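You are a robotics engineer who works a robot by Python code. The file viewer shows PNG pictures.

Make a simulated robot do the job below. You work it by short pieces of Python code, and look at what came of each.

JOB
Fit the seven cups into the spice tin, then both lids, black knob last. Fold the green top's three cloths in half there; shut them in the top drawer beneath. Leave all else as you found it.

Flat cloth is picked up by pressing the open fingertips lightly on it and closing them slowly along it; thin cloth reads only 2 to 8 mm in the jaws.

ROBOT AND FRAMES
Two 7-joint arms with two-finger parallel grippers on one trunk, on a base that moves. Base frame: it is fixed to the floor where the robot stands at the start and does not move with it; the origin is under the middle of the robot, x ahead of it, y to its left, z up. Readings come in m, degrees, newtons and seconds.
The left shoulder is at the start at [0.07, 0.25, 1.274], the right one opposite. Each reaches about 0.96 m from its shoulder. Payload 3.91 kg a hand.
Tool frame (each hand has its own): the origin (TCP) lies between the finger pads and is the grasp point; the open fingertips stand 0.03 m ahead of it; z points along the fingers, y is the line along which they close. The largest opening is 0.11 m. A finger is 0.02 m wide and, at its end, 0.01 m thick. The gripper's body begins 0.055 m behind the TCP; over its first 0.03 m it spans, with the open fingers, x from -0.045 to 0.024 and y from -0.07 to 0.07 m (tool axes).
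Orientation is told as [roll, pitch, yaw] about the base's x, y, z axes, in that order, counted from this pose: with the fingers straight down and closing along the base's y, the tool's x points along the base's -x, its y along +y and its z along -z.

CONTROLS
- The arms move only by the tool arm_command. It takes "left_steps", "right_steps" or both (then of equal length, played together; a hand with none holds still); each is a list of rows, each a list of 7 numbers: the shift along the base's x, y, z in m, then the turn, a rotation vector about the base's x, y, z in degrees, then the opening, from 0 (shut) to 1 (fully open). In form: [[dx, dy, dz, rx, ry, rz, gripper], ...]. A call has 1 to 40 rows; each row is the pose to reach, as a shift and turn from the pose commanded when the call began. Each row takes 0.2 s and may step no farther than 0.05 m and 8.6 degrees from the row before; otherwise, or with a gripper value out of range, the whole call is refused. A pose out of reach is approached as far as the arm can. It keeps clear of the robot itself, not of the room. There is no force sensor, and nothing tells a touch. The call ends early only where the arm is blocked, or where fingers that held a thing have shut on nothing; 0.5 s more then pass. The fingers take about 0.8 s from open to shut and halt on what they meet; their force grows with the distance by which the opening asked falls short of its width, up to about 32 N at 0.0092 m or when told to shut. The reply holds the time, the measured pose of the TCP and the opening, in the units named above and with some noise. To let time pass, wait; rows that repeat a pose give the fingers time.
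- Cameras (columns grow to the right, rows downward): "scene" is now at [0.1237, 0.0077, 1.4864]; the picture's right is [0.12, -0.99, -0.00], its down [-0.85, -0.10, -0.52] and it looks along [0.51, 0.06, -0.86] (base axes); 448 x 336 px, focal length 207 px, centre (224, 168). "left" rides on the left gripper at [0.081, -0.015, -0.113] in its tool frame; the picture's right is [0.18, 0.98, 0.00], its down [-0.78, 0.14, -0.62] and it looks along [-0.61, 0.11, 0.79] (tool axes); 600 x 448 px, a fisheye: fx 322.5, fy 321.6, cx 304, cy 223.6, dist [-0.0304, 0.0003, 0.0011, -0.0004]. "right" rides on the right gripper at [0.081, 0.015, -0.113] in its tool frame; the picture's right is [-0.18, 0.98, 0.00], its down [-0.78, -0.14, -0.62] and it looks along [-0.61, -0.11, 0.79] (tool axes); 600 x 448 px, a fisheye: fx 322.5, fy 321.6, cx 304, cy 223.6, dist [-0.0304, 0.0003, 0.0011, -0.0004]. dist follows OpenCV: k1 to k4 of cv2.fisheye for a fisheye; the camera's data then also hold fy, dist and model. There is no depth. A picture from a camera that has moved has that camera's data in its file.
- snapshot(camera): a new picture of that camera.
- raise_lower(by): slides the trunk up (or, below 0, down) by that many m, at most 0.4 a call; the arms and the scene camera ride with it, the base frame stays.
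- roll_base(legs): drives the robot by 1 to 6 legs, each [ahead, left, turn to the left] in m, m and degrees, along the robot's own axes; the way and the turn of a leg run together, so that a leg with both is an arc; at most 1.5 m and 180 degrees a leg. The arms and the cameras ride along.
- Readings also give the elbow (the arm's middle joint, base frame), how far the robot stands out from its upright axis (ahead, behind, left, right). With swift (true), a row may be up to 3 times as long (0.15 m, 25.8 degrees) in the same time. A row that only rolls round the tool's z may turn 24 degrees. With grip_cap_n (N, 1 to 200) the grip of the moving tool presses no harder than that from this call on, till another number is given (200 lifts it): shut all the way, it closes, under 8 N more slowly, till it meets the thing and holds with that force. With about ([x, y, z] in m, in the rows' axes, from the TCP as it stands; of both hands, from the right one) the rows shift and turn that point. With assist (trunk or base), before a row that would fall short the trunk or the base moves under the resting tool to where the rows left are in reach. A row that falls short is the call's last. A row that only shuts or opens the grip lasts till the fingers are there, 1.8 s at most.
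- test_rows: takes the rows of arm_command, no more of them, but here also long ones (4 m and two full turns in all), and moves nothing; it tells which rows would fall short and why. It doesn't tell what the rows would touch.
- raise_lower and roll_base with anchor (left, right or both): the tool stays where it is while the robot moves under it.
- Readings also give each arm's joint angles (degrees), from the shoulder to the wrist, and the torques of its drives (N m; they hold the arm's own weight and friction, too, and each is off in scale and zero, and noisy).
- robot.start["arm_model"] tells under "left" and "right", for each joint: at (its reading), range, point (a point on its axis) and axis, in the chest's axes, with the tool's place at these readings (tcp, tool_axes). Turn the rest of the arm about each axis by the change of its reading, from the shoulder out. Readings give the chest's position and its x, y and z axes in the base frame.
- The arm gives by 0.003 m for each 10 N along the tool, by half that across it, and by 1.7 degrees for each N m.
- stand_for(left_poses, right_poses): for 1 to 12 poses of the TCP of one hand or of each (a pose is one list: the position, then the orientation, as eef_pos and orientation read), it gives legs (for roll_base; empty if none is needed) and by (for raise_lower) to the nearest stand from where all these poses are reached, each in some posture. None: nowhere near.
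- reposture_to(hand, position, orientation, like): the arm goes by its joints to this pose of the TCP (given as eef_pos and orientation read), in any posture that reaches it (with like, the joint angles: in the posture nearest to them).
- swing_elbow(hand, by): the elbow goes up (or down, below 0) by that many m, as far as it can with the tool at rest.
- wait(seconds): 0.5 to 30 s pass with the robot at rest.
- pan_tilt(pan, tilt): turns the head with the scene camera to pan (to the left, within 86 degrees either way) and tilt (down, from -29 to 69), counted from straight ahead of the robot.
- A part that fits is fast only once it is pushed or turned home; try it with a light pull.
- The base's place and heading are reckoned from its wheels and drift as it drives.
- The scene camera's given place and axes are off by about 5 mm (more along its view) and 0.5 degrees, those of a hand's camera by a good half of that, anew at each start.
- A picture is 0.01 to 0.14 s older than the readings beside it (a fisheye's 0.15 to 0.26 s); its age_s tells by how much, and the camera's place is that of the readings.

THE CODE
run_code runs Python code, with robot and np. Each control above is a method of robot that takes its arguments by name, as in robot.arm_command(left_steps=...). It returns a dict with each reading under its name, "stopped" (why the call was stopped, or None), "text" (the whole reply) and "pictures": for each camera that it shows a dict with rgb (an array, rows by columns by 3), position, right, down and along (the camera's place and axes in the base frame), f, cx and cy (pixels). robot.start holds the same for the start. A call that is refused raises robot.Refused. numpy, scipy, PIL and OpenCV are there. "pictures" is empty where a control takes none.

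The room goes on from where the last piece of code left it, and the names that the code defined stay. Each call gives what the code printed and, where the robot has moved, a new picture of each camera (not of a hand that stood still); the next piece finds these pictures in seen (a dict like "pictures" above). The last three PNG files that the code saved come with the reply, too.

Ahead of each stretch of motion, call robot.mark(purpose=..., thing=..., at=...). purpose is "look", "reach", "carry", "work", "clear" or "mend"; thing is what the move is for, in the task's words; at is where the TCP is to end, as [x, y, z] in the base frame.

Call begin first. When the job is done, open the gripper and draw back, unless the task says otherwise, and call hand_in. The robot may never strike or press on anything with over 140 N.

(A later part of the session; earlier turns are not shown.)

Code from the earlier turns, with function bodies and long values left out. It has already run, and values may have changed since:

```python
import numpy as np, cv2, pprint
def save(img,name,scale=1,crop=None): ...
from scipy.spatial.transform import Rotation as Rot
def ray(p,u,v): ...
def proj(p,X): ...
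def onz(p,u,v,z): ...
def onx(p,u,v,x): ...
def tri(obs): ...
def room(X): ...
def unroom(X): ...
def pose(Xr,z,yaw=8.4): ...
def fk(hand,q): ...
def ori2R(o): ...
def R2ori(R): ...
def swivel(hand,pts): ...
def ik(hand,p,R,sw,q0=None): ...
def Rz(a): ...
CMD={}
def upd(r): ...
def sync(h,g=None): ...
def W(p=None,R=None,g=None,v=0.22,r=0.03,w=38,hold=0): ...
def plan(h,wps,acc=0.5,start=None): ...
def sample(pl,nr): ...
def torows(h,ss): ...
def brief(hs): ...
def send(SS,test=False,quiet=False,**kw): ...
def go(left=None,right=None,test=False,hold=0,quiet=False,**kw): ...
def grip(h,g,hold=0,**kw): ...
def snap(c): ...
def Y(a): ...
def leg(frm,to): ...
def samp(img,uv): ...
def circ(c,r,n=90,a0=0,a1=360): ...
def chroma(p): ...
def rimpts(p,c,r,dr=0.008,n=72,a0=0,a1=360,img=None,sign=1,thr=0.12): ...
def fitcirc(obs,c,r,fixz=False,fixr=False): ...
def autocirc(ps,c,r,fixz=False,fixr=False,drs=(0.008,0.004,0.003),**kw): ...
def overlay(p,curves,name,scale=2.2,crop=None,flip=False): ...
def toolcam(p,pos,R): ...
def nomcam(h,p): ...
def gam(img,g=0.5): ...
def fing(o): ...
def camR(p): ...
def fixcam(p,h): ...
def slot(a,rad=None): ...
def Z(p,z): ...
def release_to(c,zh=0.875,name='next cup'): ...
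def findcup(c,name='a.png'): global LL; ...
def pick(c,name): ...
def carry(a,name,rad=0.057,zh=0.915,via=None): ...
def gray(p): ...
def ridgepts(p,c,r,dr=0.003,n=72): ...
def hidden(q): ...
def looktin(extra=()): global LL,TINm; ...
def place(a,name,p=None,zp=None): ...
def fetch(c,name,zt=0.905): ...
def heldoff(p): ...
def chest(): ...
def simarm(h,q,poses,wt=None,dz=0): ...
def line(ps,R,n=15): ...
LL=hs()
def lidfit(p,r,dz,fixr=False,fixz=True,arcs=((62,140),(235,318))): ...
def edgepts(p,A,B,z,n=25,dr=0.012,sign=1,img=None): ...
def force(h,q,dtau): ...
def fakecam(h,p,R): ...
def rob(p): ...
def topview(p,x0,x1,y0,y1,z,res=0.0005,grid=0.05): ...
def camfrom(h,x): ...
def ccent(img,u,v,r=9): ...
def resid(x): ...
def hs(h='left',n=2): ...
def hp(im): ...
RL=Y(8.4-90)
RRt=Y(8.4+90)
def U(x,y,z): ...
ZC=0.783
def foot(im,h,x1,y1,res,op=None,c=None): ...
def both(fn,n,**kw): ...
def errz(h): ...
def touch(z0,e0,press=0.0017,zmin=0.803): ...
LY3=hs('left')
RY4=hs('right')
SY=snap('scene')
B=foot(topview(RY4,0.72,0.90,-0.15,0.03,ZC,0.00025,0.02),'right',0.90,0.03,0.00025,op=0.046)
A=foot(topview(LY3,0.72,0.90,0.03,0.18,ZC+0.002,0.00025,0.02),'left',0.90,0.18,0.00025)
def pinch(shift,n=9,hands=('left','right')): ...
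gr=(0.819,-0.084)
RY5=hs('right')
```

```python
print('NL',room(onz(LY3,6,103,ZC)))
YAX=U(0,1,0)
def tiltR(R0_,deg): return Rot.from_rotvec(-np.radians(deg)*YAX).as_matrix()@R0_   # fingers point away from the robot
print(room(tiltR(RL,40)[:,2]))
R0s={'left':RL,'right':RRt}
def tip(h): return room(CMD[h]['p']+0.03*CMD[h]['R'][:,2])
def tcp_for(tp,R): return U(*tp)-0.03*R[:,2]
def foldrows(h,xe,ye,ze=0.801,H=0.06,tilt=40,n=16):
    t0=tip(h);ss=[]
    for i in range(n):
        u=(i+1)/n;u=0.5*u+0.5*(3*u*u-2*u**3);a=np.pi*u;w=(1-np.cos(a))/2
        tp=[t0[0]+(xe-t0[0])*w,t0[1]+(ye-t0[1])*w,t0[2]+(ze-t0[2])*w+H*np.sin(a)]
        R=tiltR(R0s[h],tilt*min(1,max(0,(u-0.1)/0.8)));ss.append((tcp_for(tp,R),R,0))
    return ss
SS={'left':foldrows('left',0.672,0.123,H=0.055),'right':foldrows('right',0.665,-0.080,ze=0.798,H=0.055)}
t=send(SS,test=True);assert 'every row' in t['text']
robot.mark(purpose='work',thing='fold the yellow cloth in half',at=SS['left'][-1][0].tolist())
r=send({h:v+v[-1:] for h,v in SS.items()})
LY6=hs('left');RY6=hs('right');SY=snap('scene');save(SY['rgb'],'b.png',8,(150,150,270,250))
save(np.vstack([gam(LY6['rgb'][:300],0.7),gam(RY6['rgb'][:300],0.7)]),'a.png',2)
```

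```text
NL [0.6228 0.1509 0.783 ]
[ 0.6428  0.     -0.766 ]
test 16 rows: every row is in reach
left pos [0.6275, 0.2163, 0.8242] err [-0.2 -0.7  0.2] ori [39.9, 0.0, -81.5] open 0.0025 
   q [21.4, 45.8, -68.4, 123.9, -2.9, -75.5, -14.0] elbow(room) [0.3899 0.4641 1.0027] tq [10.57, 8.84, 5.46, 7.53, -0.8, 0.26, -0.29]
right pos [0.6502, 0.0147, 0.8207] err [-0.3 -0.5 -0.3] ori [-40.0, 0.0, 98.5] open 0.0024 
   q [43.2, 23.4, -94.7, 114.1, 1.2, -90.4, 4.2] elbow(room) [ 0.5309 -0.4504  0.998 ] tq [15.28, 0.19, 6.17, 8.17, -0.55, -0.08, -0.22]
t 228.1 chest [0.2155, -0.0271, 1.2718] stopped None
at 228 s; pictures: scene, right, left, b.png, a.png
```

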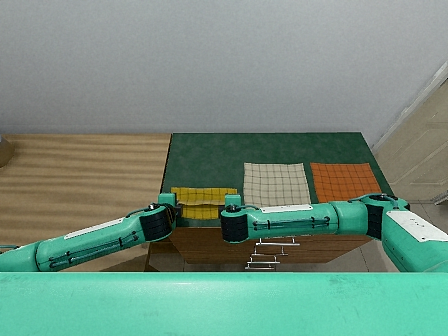

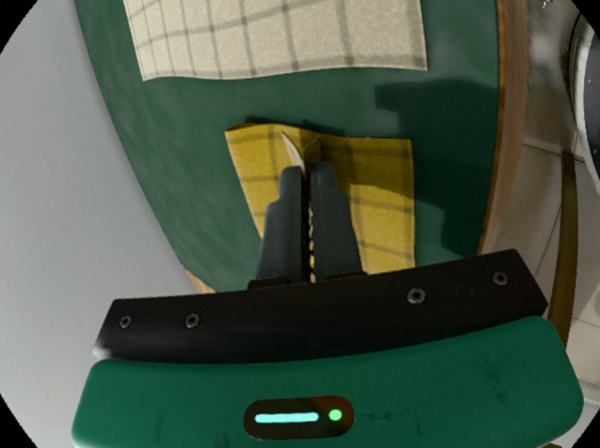

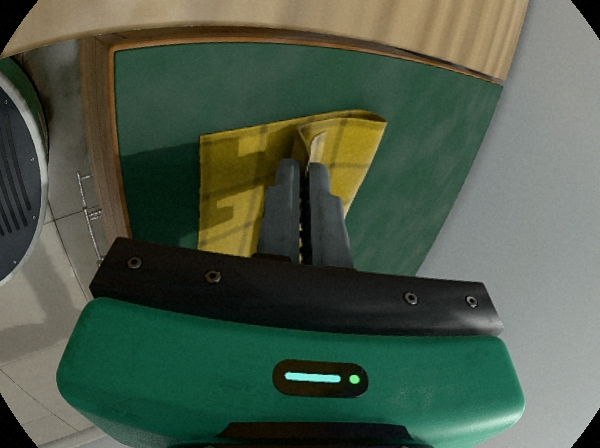

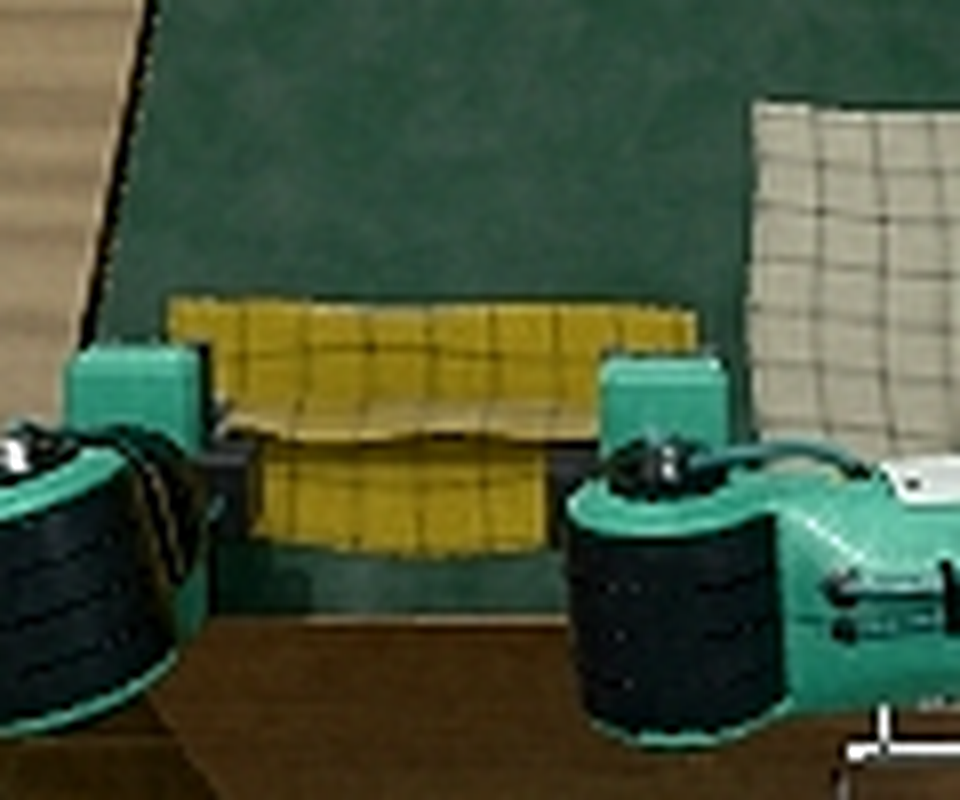

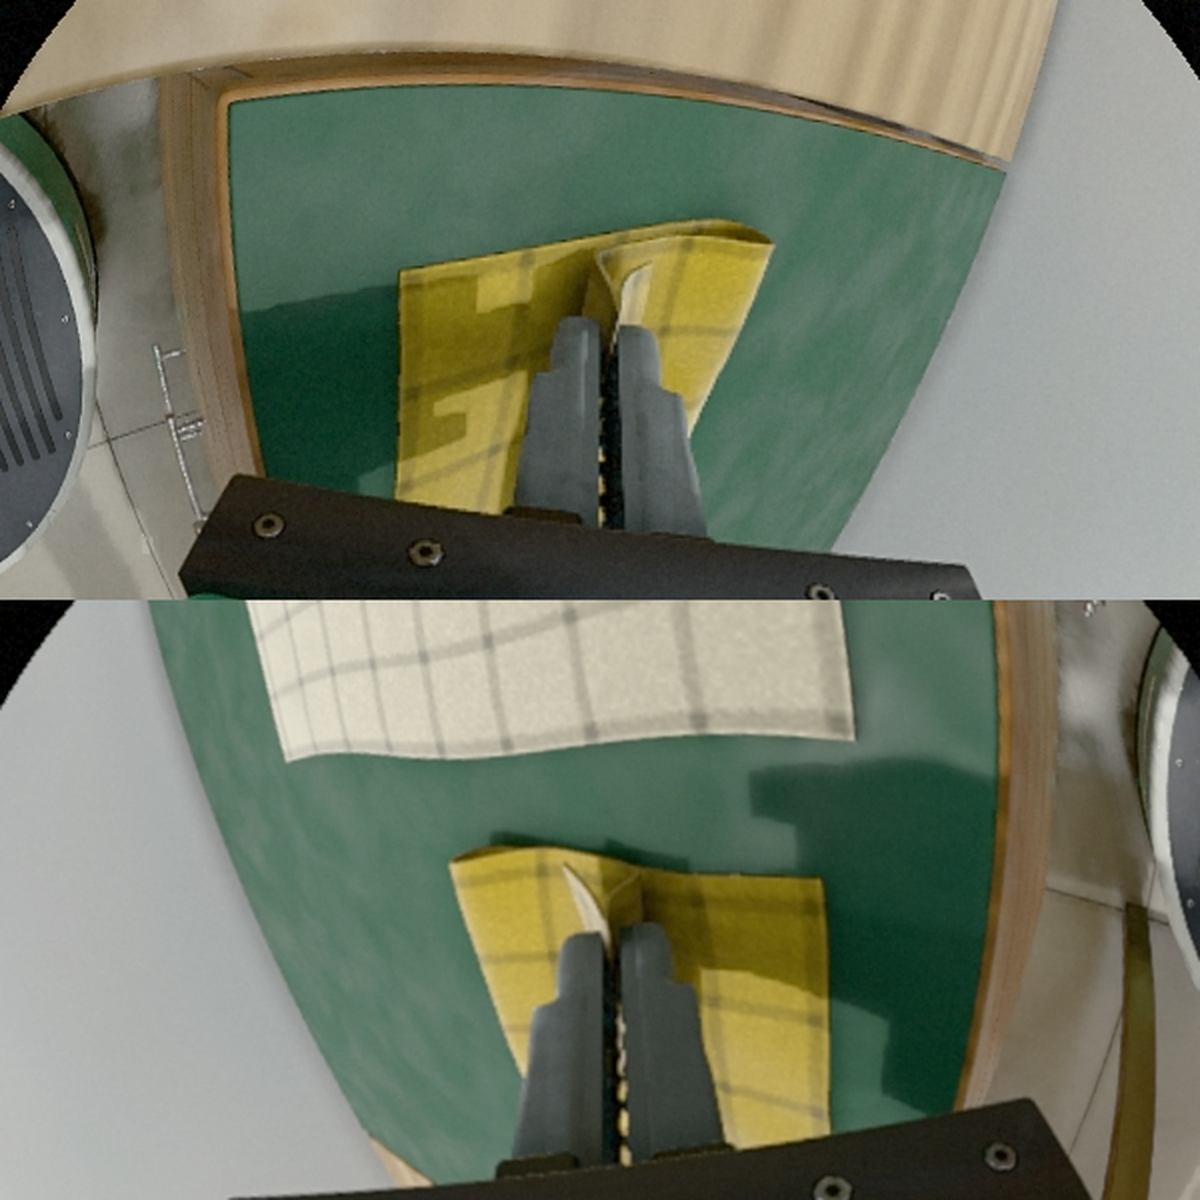

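```python
print('NL',room(onz(LY6,200,135.5,0.785)),'NR',room(onz(RY6,411,139.5,0.782)))
for z in(0.79,0.795,0.80): print(z,'foldL',room(onz(LY6,386.5,122,z)),'foldR',room(onz(RY6,225.5,130.5,z)))
print(tri([(LY6,386.5,122),(SY,150+166/8,150+302/8)]))
save(np.hstack([topview(LY6,0.58,0.80,0.03,0.18,0.787,0.00025,0.02),topview(RY6,0.58,0.80,-0.14,0.01,0.784,0.00025,0.02)]),'a.png')
```

```text
NL [0.6213 0.148  0.785 ] NR [ 0.6185 -0.1037  0.782 ]
0.79 foldL [0.7523 0.1435 0.79  ] foldR [ 0.7354 -0.0974  0.79  ]
0.795 foldL [0.7441 0.1463 0.795 ] foldR [ 0.7275 -0.1004  0.795 ]
0.8 foldL [0.7359 0.149  0.8   ] foldR [ 0.7196 -0.1033  0.8   ]
(array([0.6985, 0.2514, 0.8002]), [array([-8.4,  4.2]), array([-1.1, -1.1])])
at 228 s; pictures: a.png
```

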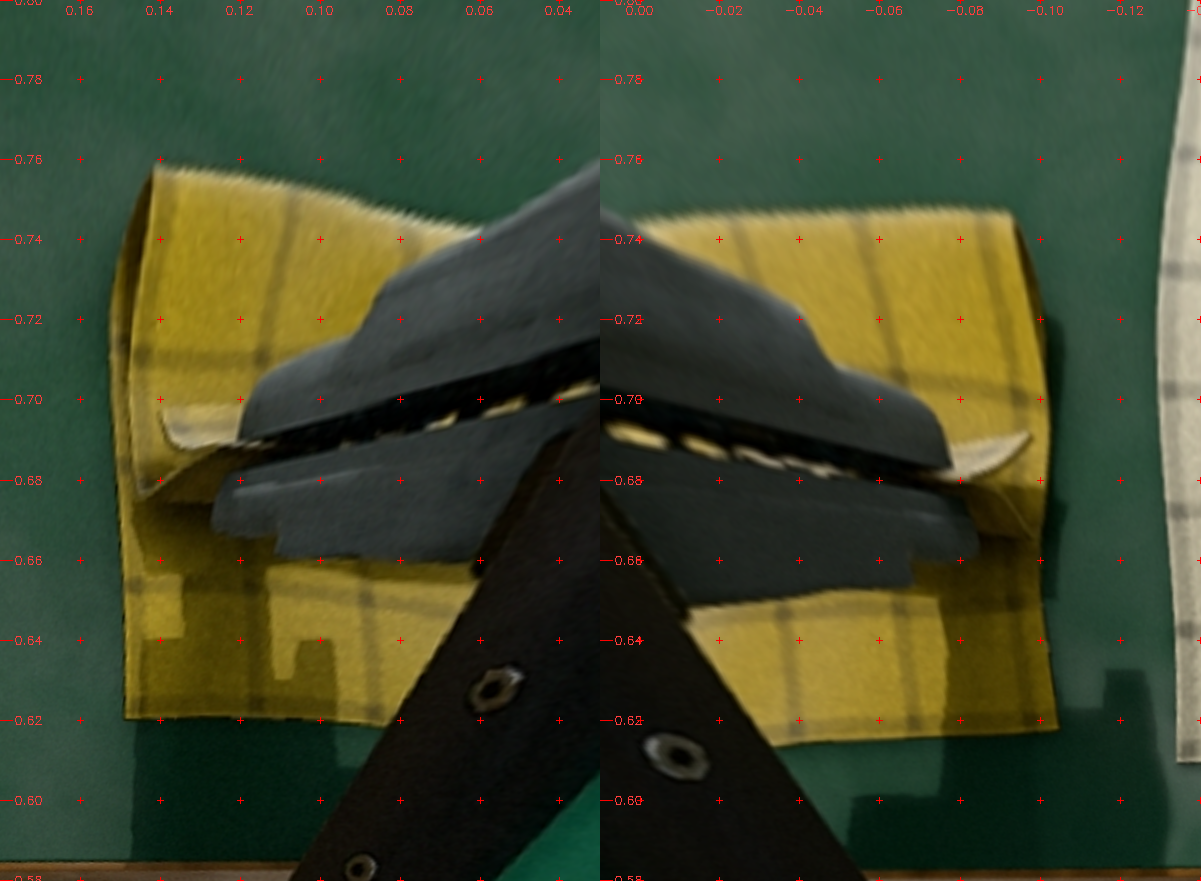

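```python
def letgo_rows(h):
    t0=tip(h);R=CMD[h]['R']
    st=[(0,0.002,0.012),(0,0.005,0.024),(-0.004,0.007,0.028),(-0.014,0.010,0.028),(-0.028,0.014,0.028),(-0.042,0.022,0.03),(-0.052,0.038,0.034),(-0.056,0.058,0.04),(-0.056,0.07,0.046)]
    return [(tcp_for(t0+[dx,0,dz],R),R,g) for dx,dz,g in st]
SS={h:letgo_rows(h) for h in('left','right')}
t=send(SS,test=True);assert 'every row' in t['text']
robot.mark(purpose='clear',thing='yellow cloth',at=SS['left'][-1][0].tolist())
r=send({h:v+v[-1:] for h,v in SS.items()})
LY7=hs('left');RY7=hs('right');SY=snap('scene');save(SY['rgb'],'b.png',8,(150,150,270,250))
save(np.vstack([gam(LY7['rgb'][:300],0.7),gam(RY7['rgb'][:300],0.7)]),'a.png',2)
```

```text
test 9 rows: every row is in reach
left pos [0.5723, 0.209, 0.8944] err [-0.   0.1  0.4] ori [40.0, 0.2, -81.5] open 0.0462 
   q [20.5, 49.0, -68.6, 138.5, -3.1, -87.1, -13.7] elbow(room) [0.3802 0.4797 1.017 ] tq [8.48, 9.43, 4.28, 6.93, -0.92, 0.38, -0.28]
right pos [0.5944, 0.0068, 0.8916] err [-0.7 -0.2  0.6] ori [-40.2, 0.0, 98.6] open 0.0455 
   q [43.3, 22.3, -94.4, 127.3, 1.3, -104.6, 4.2] elbow(room) [ 0.5328 -0.4437  0.9979] tq [13.4, -0.93, 4.96, 7.95, -0.68, -0.04, -0.17]
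t 230.7 chest [0.2152, -0.0273, 1.273] stopped None
at 231 s; pictures: scene, right, left, b.png, a.png
```

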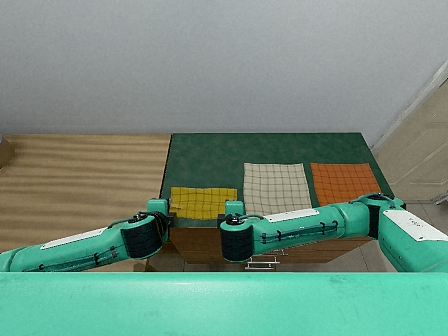

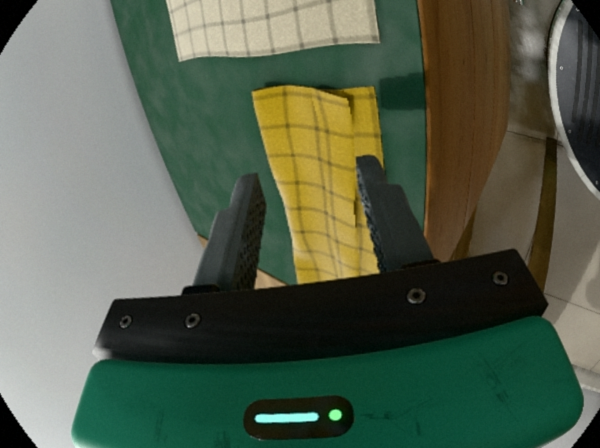

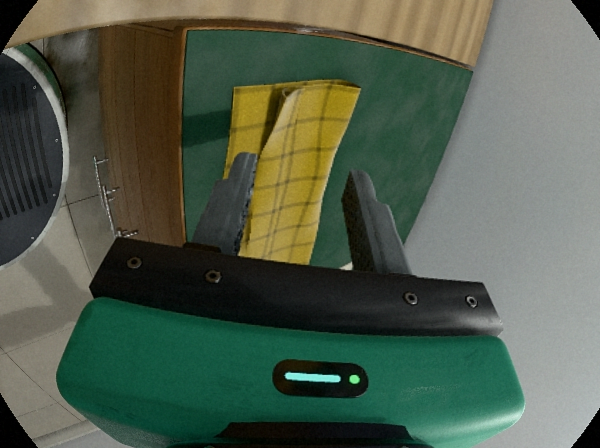

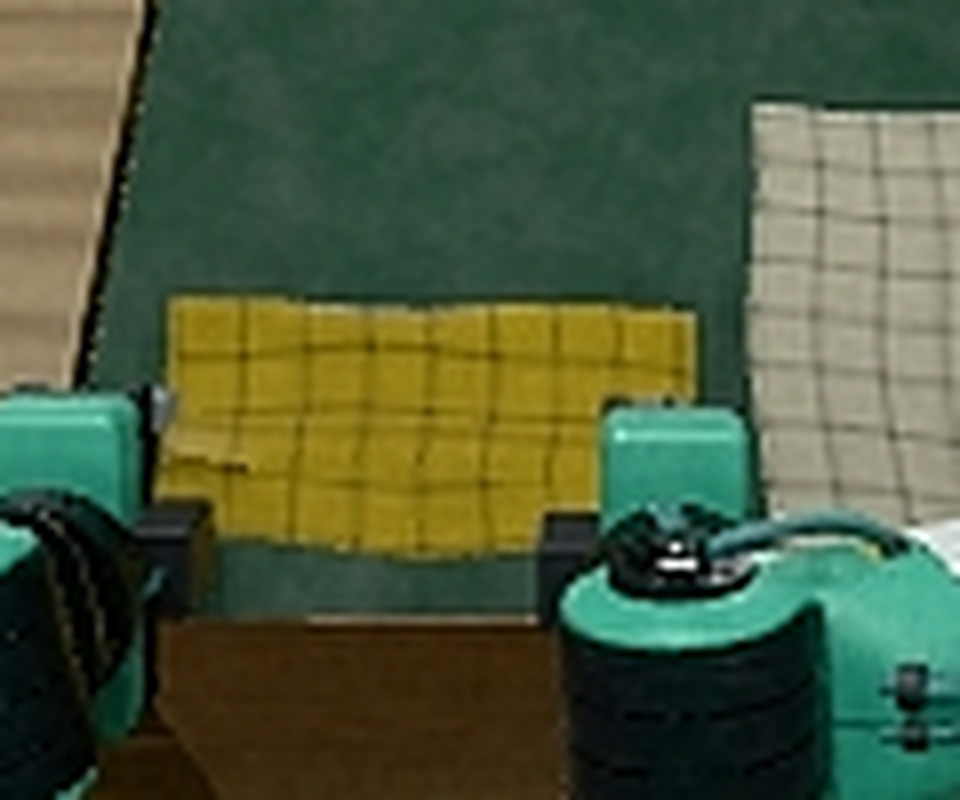

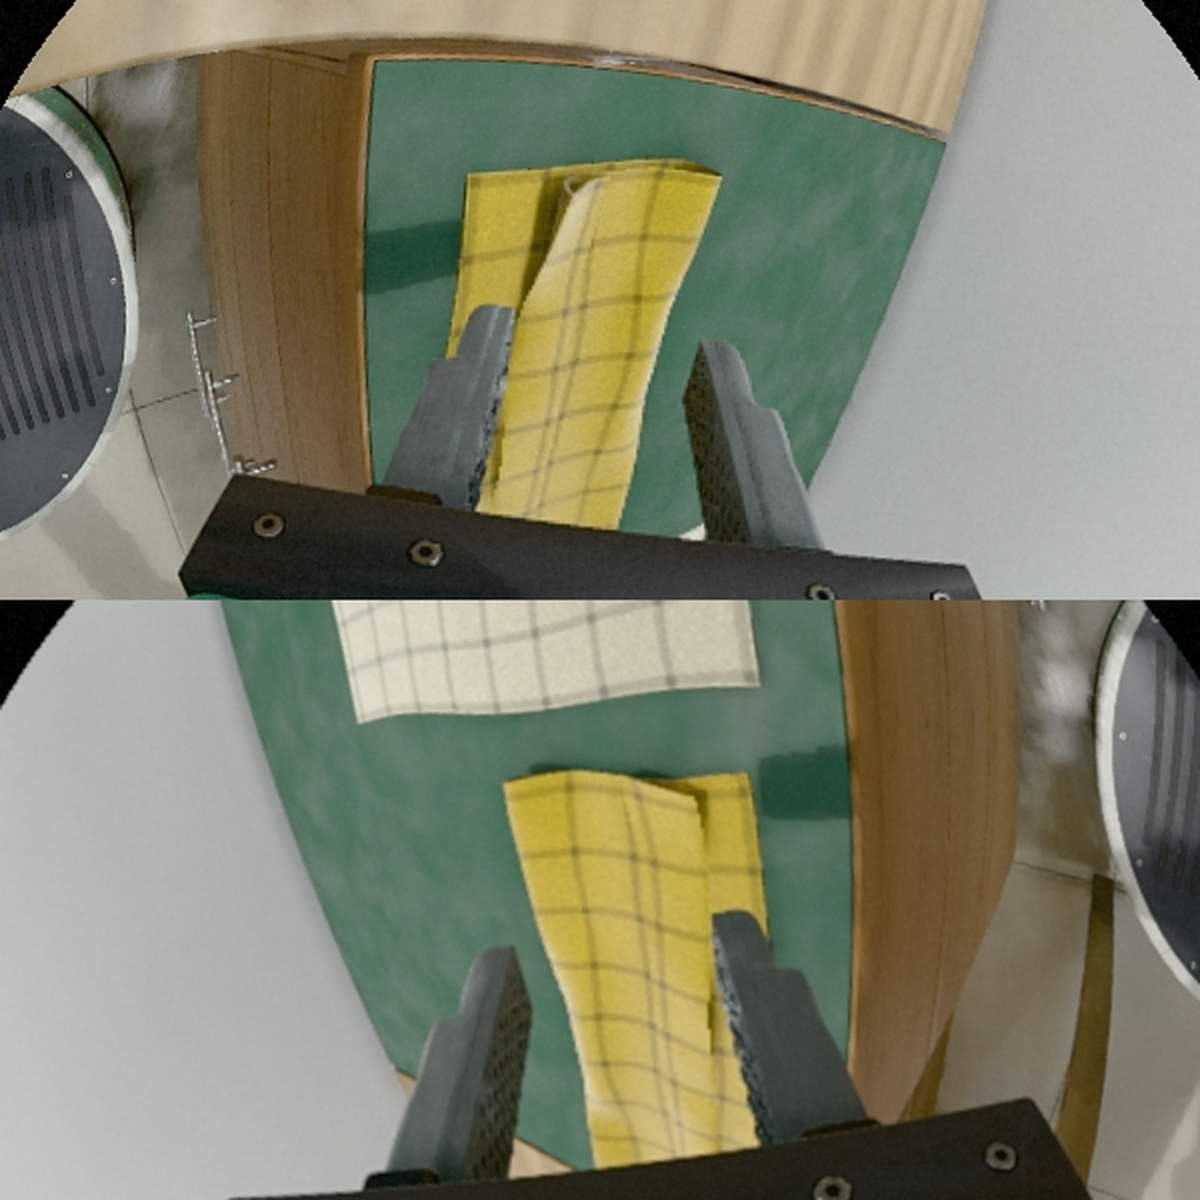

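```python
def enh(im): 
    g=im.astype(np.float32);return np.clip((g-g.mean((0,1)))*1.5+140,0,255).astype(np.uint8)
save(np.hstack([topview(LY7,0.58,0.78,-0.02,0.18,0.789,0.0003,0.02),topview(RY7,0.58,0.78,-0.14,0.06,0.786,0.0003,0.02)]),'a.png')
save(np.hstack([LY7['rgb'][70:200,220:370],RY7['rgb'][75:205,245:395]]),'b.png',4.5)
```

```text
at 231 s; pictures: a.png, b.png
```

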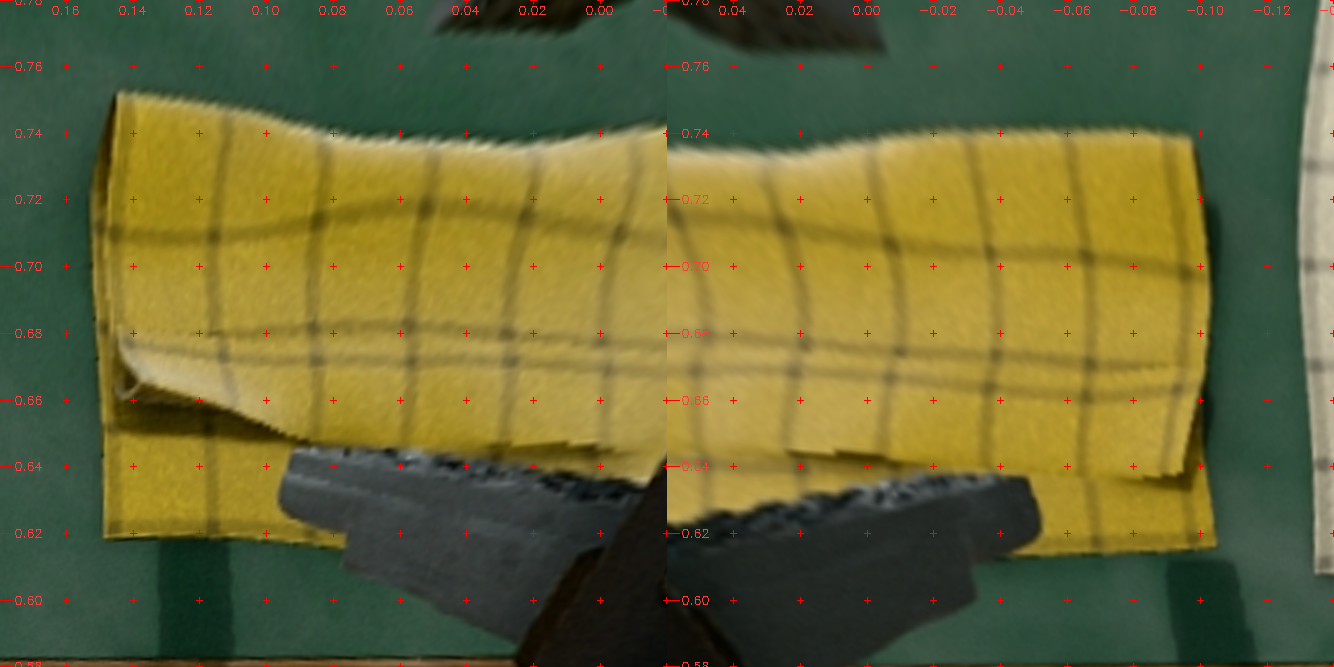

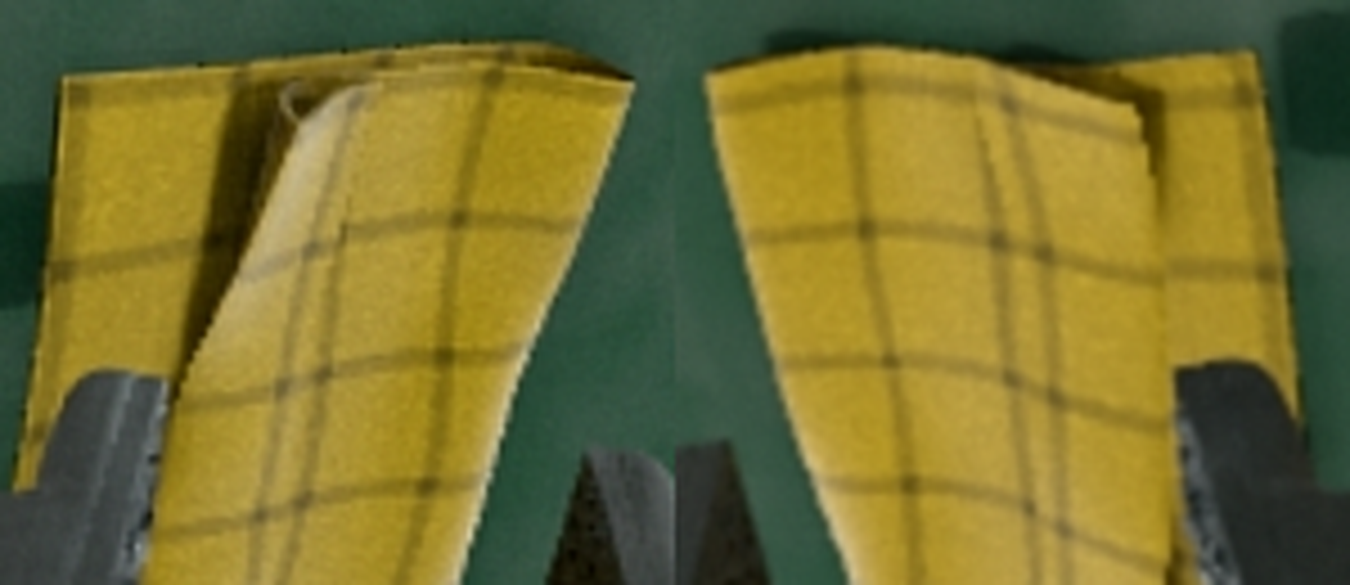

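```python
hl=(0.683,0.100);hr=(0.675,-0.055)
wl=[W(U(*hl,0.85),RL,g=0.014,r=0.02),W(U(*hl,0.826),v=0.08)];wr=[W(U(*hr,0.85),RRt,g=0.014,r=0.02),W(U(*hr,0.823),v=0.08)]
t=go(left=wl,right=wr,test=True);assert 'every row' in t['text']
robot.mark(purpose='mend',thing='turned-back hem of the yellow cloth',at=U(*hl,0.817).tolist())
go(left=wl,right=wr,hold=1)
e0={h:errz(h) for h in('left','right')}
touch({'left':0.816,'right':0.8125},e0,press=0.0018)
LY8=hs('left');RY8=hs('right')
A=foot(topview(LY8,0.58,0.78,0.02,0.18,0.787,0.00025,0.02),'left',0.78,0.18,0.00025)
B=foot(topview(RY8,0.58,0.78,-0.14,0.02,0.784,0.00025,0.02),'right',0.78,0.02,0.00025)
save(np.hstack([A,B]),'a.png')
```

```text
test 8 rows: every row is in reach
left pos [0.661, 0.1987, 0.8259] err [-0.1 -0.  -0.1] ori [0.0, 0.0, -81.8] open 0.0152 
   q [34.2, 35.3, -59.8, 108.0, 46.6, -94.8, -31.6] elbow(room) [0.4744 0.4069 1.001 ] tq [16.72, 5.53, 6.86, 5.98, -0.4, 0.08, -0.21]
right pos [0.6754, 0.0444, 0.8227] err [-0.4  0.2 -0.3] ori [0.2, 0.1, 98.6] open 0.0145 
   q [45.4, 16.7, -76.0, 97.7, 47.8, -93.9, -16.2] elbow(room) [ 0.5555 -0.4065  1.0039] tq [18.42, -2.01, 6.43, 7.69, -0.03, -0.03, -0.14]
t 232.8 chest [0.2164, -0.0272, 1.2729] stopped None
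{'left': (np.float64(0.816), 0.8163, np.float64(0.3)), 'right': (np.float64(0.8125), 0.8128, np.float64(0.3))} [15.96, 5.72, 5.92, 6.36] [17.49, -0.4, 6.36, 6.26]
{'left': (np.float64(0.8142), 0.8154, np.float64(1.2)), 'right': (np.float64(0.8107), 0.8127, np.float64(2.0))} [14.58, 6.03, 5.27, 5.28] [16.49, -2.02, 4.89, 6.37]
{'left': (np.float64(0.8124), 0.8151, np.float64(2.7)), 'right': (np.float64(0.8107), 0.8128, np.float64(2.1))} [12.93, 6.24, 4.84, 4.21] [16.24, -1.97, 4.96, 6.42]
at 236 s; pictures: scene, right, left, a.png
```

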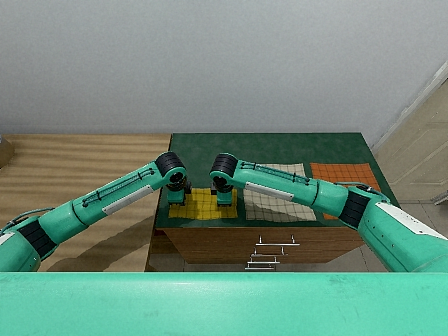

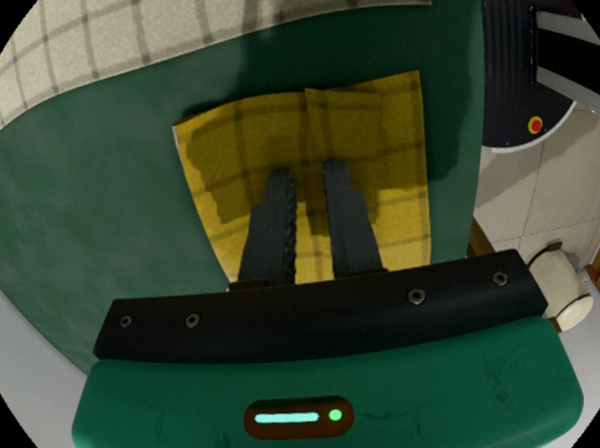

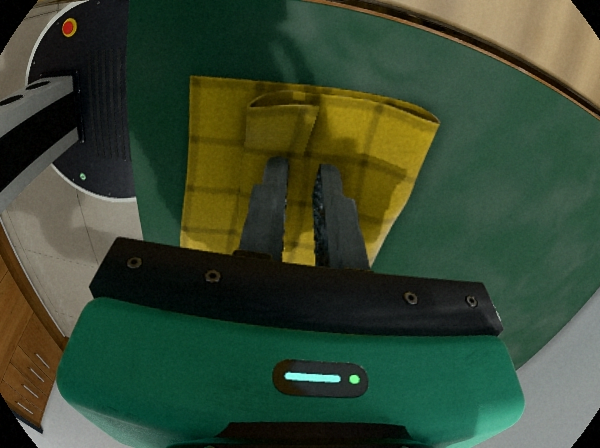

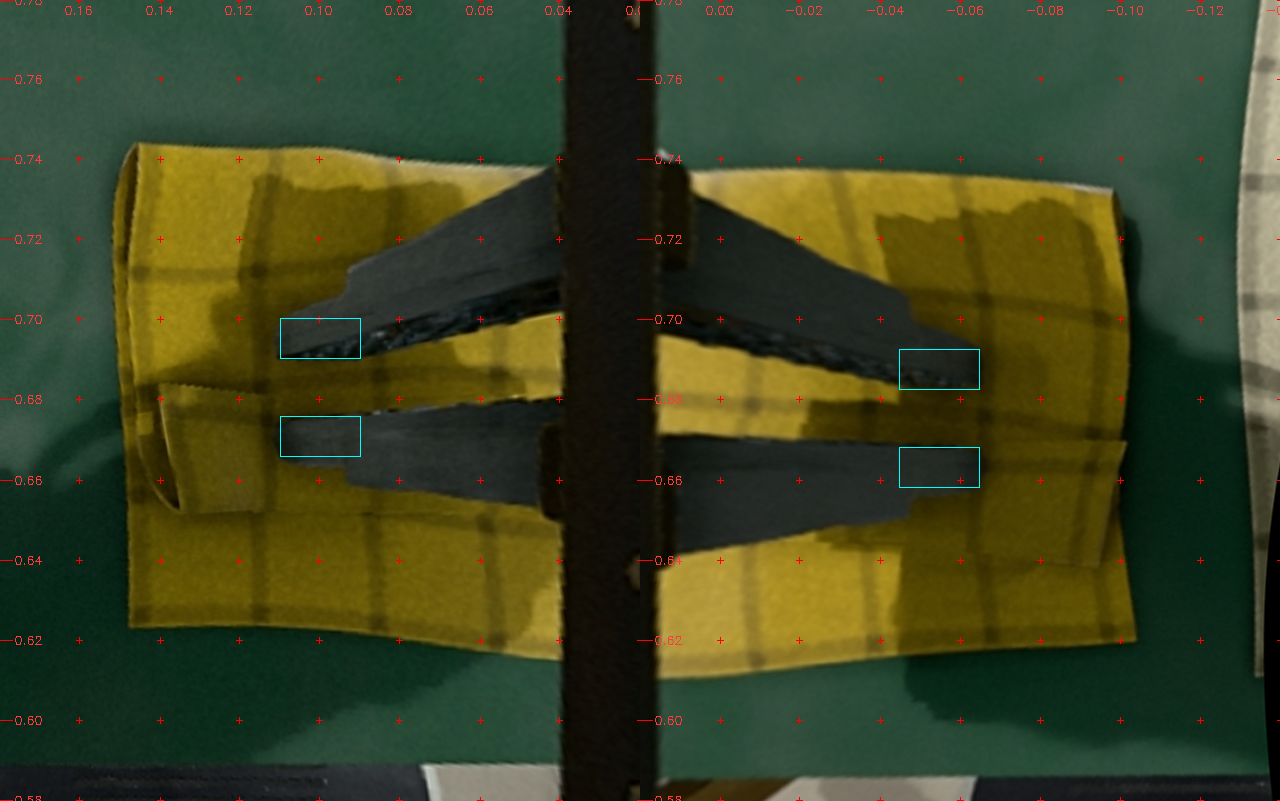

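```python
def spread(d,n=8):
    c={h:dict(CMD[h]) for h in CMD}
    SS={h:[(c[h]['p']+U(-d/2*min(1,(i+1)/n),0,0),c[h]['R'],c[h]['g']+d*min(1,(i+1)/n)) for i in range(n+1)] for h in c}
    return send(SS)
robot.mark(purpose='mend',thing='smooth out the hem of the yellow cloth',at=U(0.657,0.1,0.815).tolist())
r=spread(0.052)
LY9=hs('left');RY9=hs('right')
A=foot(topview(LY9,0.58,0.78,0.02,0.18,0.787,0.00025,0.02),'left',0.78,0.18,0.00025)
B=foot(topview(RY9,0.58,0.78,-0.14,0.02,0.784,0.00025,0.02),'right',0.78,0.02,0.00025)
save(gam(np.hstack([A,B]),0.7),'a.png')
```

```text
left pos [0.637, 0.1948, 0.8155] err [ 1.7 -0.1  3.1] ori [-0.1, -0.1, -81.6] open 0.0655 
   q [31.7, 36.5, -60.6, 110.5, 45.1, -93.9, -29.8] elbow(room) [0.4596 0.4145 0.9959] tq [11.52, 6.72, 3.16, 5.38, 0.34, -0.06, -0.26]
right pos [0.6509, 0.0403, 0.8129] err [ 0.8 -0.1  2.2] ori [-0.1, -0.3, 98.2] open 0.0652 
   q [43.2, 17.6, -77.2, 100.5, 45.8, -93.5, -13.8] elbow(room) [ 0.5436 -0.4117  0.994 ] tq [14.51, -1.24, 4.4, 7.25, 0.35, -0.22, -0.13]
t 237.9 chest [0.2161, -0.0273, 1.273] stopped None
at 238 s; pictures: scene, right, left, a.png
```

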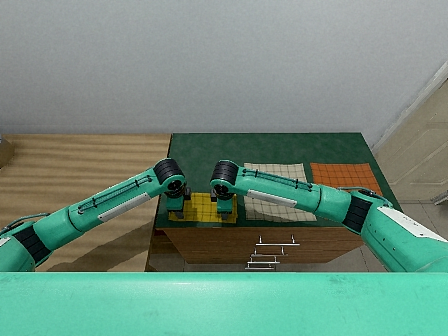

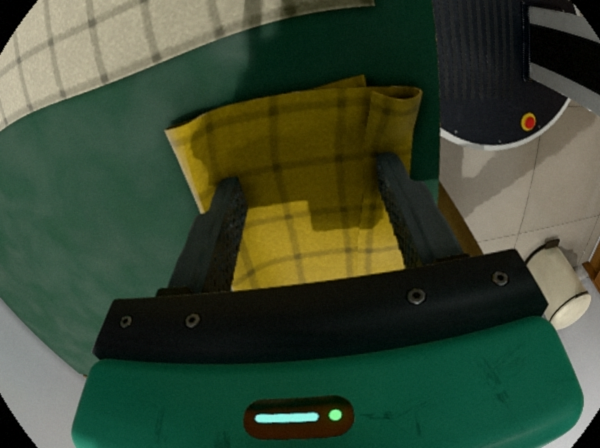

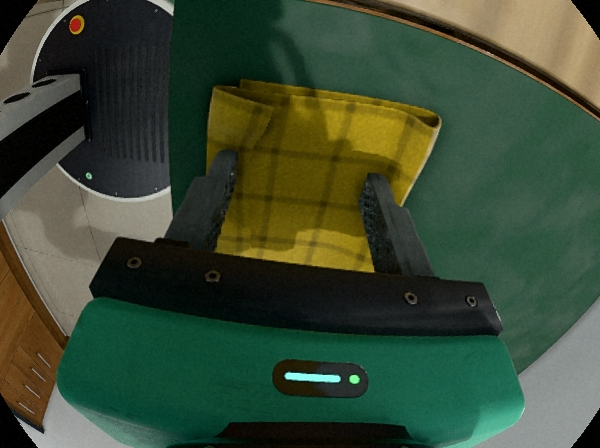

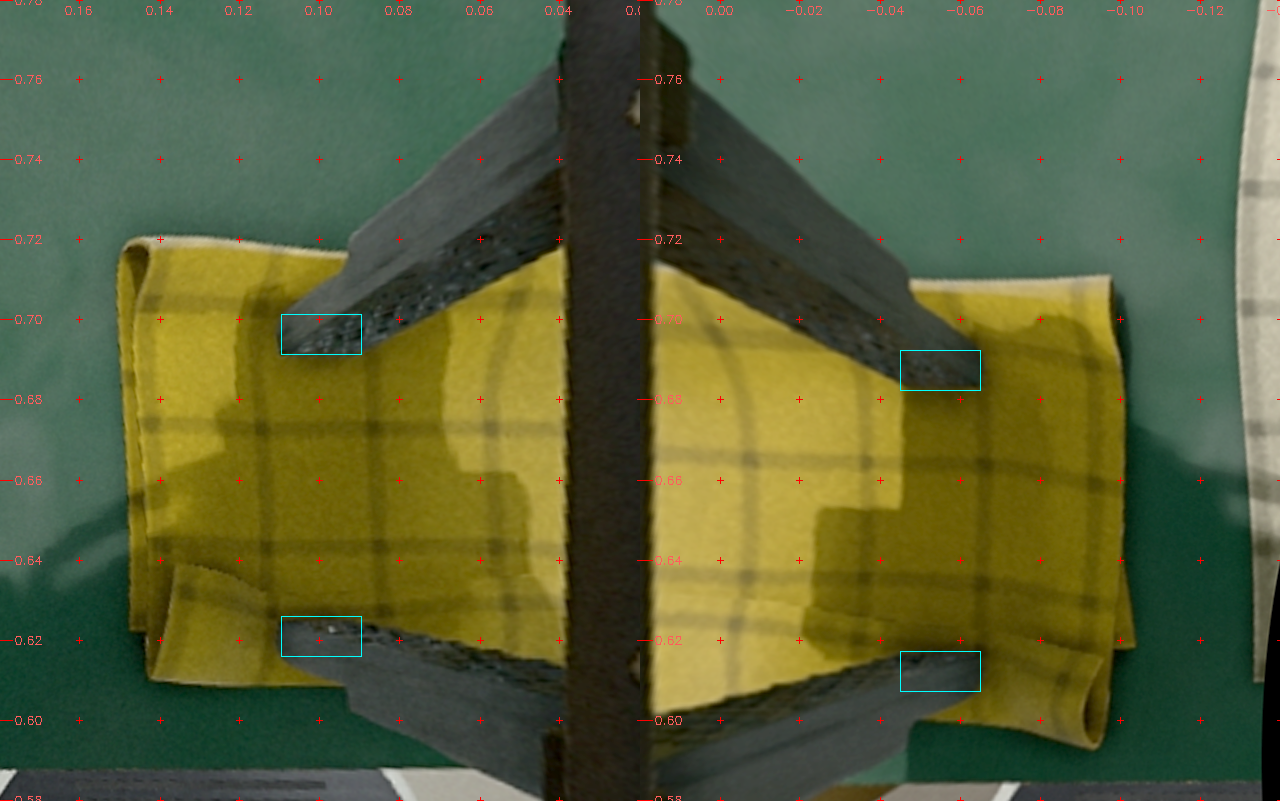

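```python
def slide_rows(h,d,tilt=-9,n=8):
    c=CMD[h];g=c['g'];nf=room(c['p'])+[-g/2-0.005,0,-0.03];ss=[]
    for i in range(n+1):
        u=min(1,(i+1)/n);R=tiltR(R0s[h],tilt*min(1,u*3));ex=Rot.from_rotvec(-np.radians(tilt*min(1,u*3))*YAX).as_matrix()@U(1,0,0)
        ss.append((U(*(nf+[d*u,0,0.0007*min(1,u*3)]))+ex*(g/2+0.005)-0.03*R[:,2],R,g))
    return ss
SS={h:slide_rows(h,0.045,tilt=9) for h in CMD}
for h in SS:
    p,R,g=SS[h][-1];print(h,[room(p+0.03*R[:,2]+sg*(g/2+0.005)*R[:,1]) for sg in(-1,1)])
robot.mark(purpose='mend',thing='slide the flap of the yellow cloth back to the half',at=SS['left'][-1][0].tolist())
r=send(SS)
LY9=hs('left');RY9=hs('right')
A=topview(LY9,0.58,0.78,0.02,0.18,0.787,0.00025,0.02)
B=topview(RY9,0.58,0.78,-0.14,0.02,0.784,0.00025,0.02)
save(gam(np.hstack([A,B]),0.7),'a.png')
```

```text
left [array([0.664 , 0.1   , 0.7831]), array([0.7391, 0.1   , 0.795 ])]
right [array([ 0.7311, -0.055 ,  0.7933]), array([ 0.656 , -0.055 ,  0.7814])]
left pos [0.6736, 0.2002, 0.8212] err [-1.2 -0.5  2.5] ori [8.5, -0.2, -81.8] open 0.0664 
   q [33.1, 36.2, -60.9, 109.4, 38.7, -89.3, -30.6] elbow(room) [0.4672 0.4122 1.0001] tq [14.92, 6.25, 6.2, 4.09, -1.12, 0.8, -0.22]
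right pos [0.6886, 0.0459, 0.8186] err [-0.9 -0.3  1.6] ori [-8.4, -0.1, 98.2] open 0.0659 
   q [45.3, 17.5, -78.0, 99.2, 39.5, -90.5, -14.2] elbow(room) [ 0.5529 -0.4109  1.0031] tq [17.26, 0.58, 6.52, 5.53, -0.74, 0.03, -0.16]
t 239.9 chest [0.215, -0.0275, 1.273] stopped None
at 240 s; pictures: scene, right, left, a.png
```

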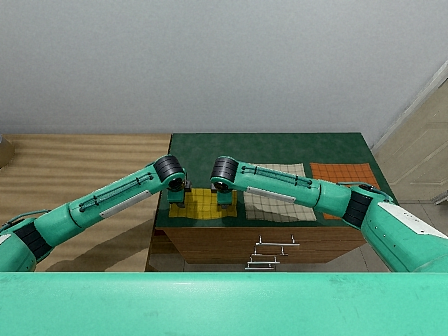

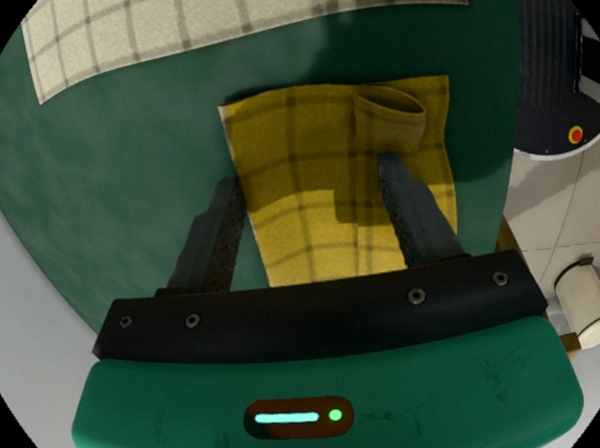

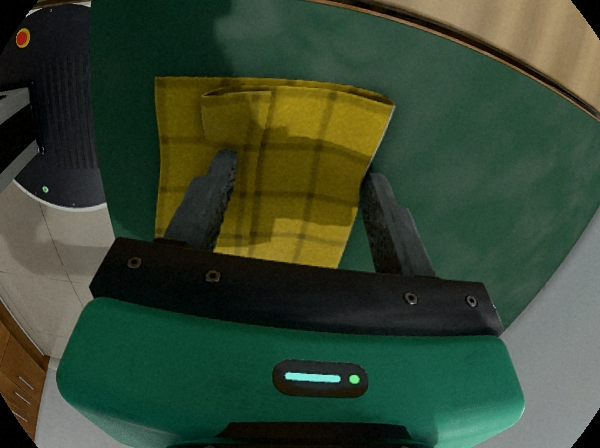

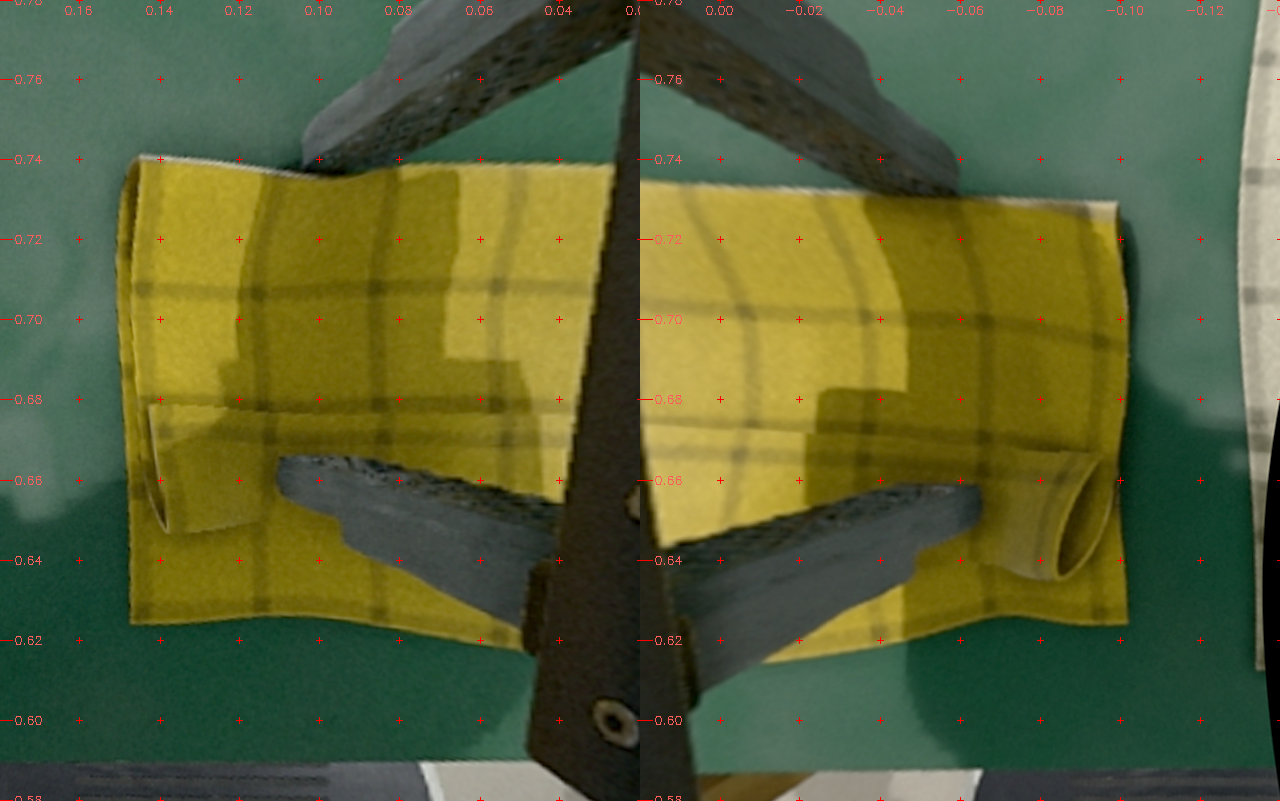

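```python
fl=(0.739-0.010,0.117);fr=(0.730-0.010,-0.071)
def up(h,dz): return CMD[h]['p']+[0,0,dz]
wl=[W(up('left',0.022),v=0.08,r=0.01),W(U(*fl,0.842),RL,g=0.036,r=0.012,v=0.12),W(U(*fl,0.822),v=0.06),W(U(*fl,0.8122),v=0.03)]
wr=[W(up('right',0.022),v=0.08,r=0.01),W(U(*fr,0.839),RRt,g=0.036,r=0.012,v=0.12),W(U(*fr,0.819),v=0.06),W(U(*fr,0.8095),v=0.03)]
t=go(left=wl,right=wr,test=True);assert 'every row' in t['text']
robot.mark(purpose='mend',thing='fold of the yellow cloth',at=U(*fl,0.815).tolist())
go(left=wl,right=wr,hold=1)
def views(x0=0.58,x1=0.80,yl=0.18,yr=0.02,res=0.00027,name='a.png',zl=0.787,zr=0.784):
    global LL,RR_
    LL=hs('left');RR_=hs('right')
    A=foot(topview(LL,x0,x1,yl-0.16,yl,zl,res,0.02),'left',x1,yl,res)
    B=foot(topview(RR_,x0,x1,yr-0.16,yr,zr,res,0.02),'right',x1,yr,res)
    save(gam(np.hstack([A,B]),0.7),name)
views()
```

```text
test 7 rows: every row is in reach
left pos [0.7043, 0.222, 0.8151] err [ 0.2 -0.2  2.9] ori [0.0, 0.3, -81.6] open 0.0358 
   q [36.9, 34.1, -59.0, 99.5, 48.0, -92.2, -37.5] elbow(room) [0.4897 0.4009 1.007 ] tq [14.94, 4.93, 4.32, 4.95, -0.01, 0.58, -0.24]
right pos [0.7224, 0.0347, 0.812] err [-0.2 -0.2  2.5] ori [0.1, 0.1, 98.5] open 0.0362 
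   q [46.9, 16.9, -74.4, 90.7, 49.0, -90.8, -22.5] elbow(room) [ 0.5615 -0.4075  1.012 ] tq [16.88, -1.69, 4.72, 5.61, 0.11, 0.39, -0.18]
t 241.6 chest [0.2155, -0.0274, 1.2731] stopped None
at 242 s; pictures: scene, right, left, a.png
```

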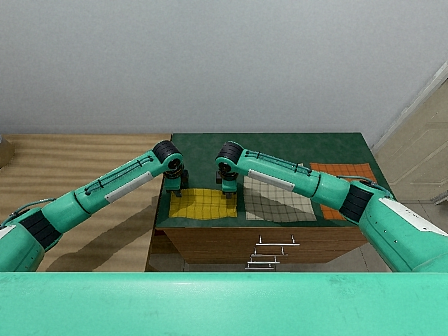

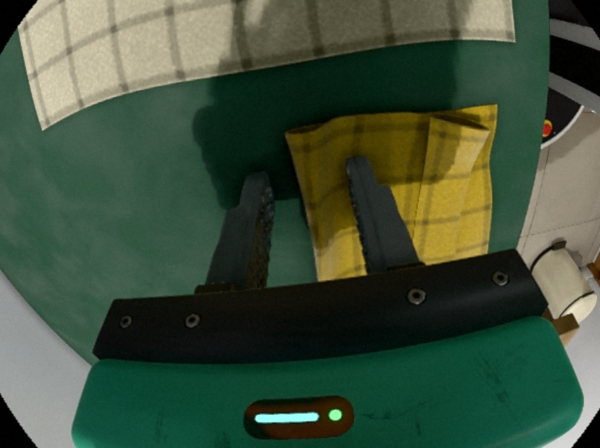

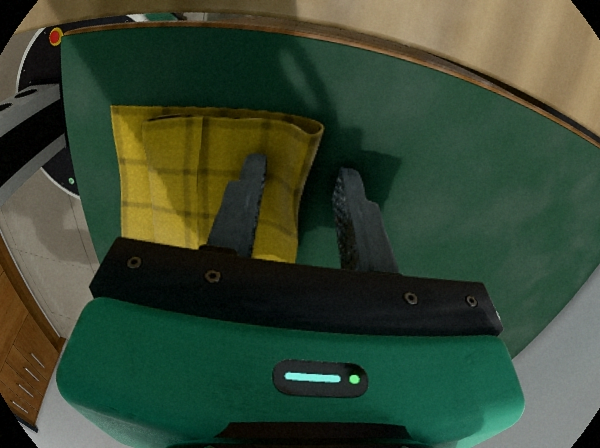

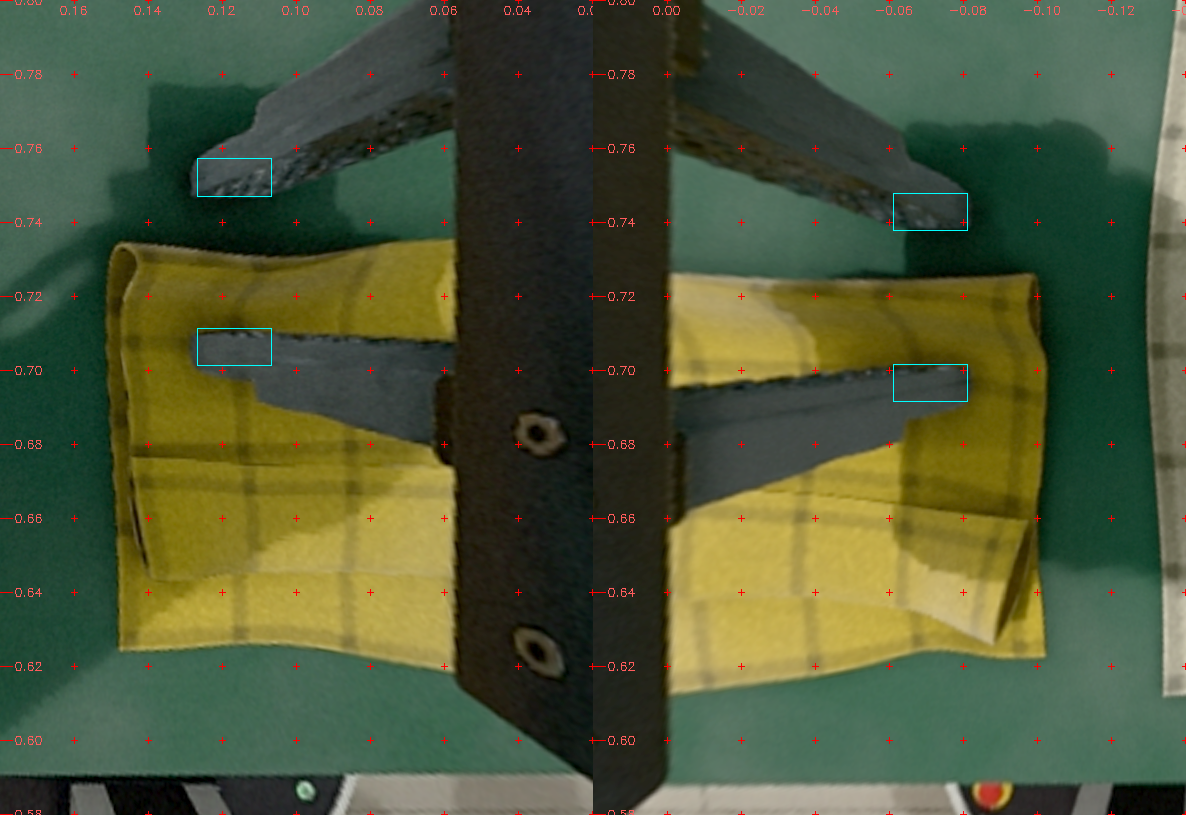

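```python
robot.mark(purpose='mend',thing='pinch the fold of the yellow cloth',at=U(fl[0]-0.016,fl[1],0.815).tolist())
r=pinch(-0.016,n=7)
LL=hs('left');RR_=hs('right')
save(np.hstack([gam(LL['rgb'][80:290,130:400],0.7),gam(RR_['rgb'][80:290,230:500],0.7)]),'a.png',2.5)
```

```text
left pos [0.6901, 0.2195, 0.8152] err [ 1.8 -0.4  3. ] ori [0.4, -0.1, -81.9] open 0.0067 
   q [35.6, 35.3, -59.1, 102.4, 47.4, -91.9, -36.2] elbow(room) [0.4807 0.4072 1.0061] tq [12.45, 6.43, 3.93, 4.92, 0.46, -0.51, -0.3]
right pos [0.7091, 0.0326, 0.8122] err [ 2.3 -0.   2.7] ori [-0.2, -0.1, 98.6] open 0.0067 
   q [46.0, 17.7, -74.8, 93.4, 48.2, -91.2, -20.9] elbow(room) [ 0.5567 -0.4128  1.008 ] tq [13.94, -0.01, 3.63, 6.1, 0.94, -0.57, -0.17]
t 243.6 chest [0.2168, -0.027, 1.2729] stopped None
at 244 s; pictures: scene, right, left, a.png
```

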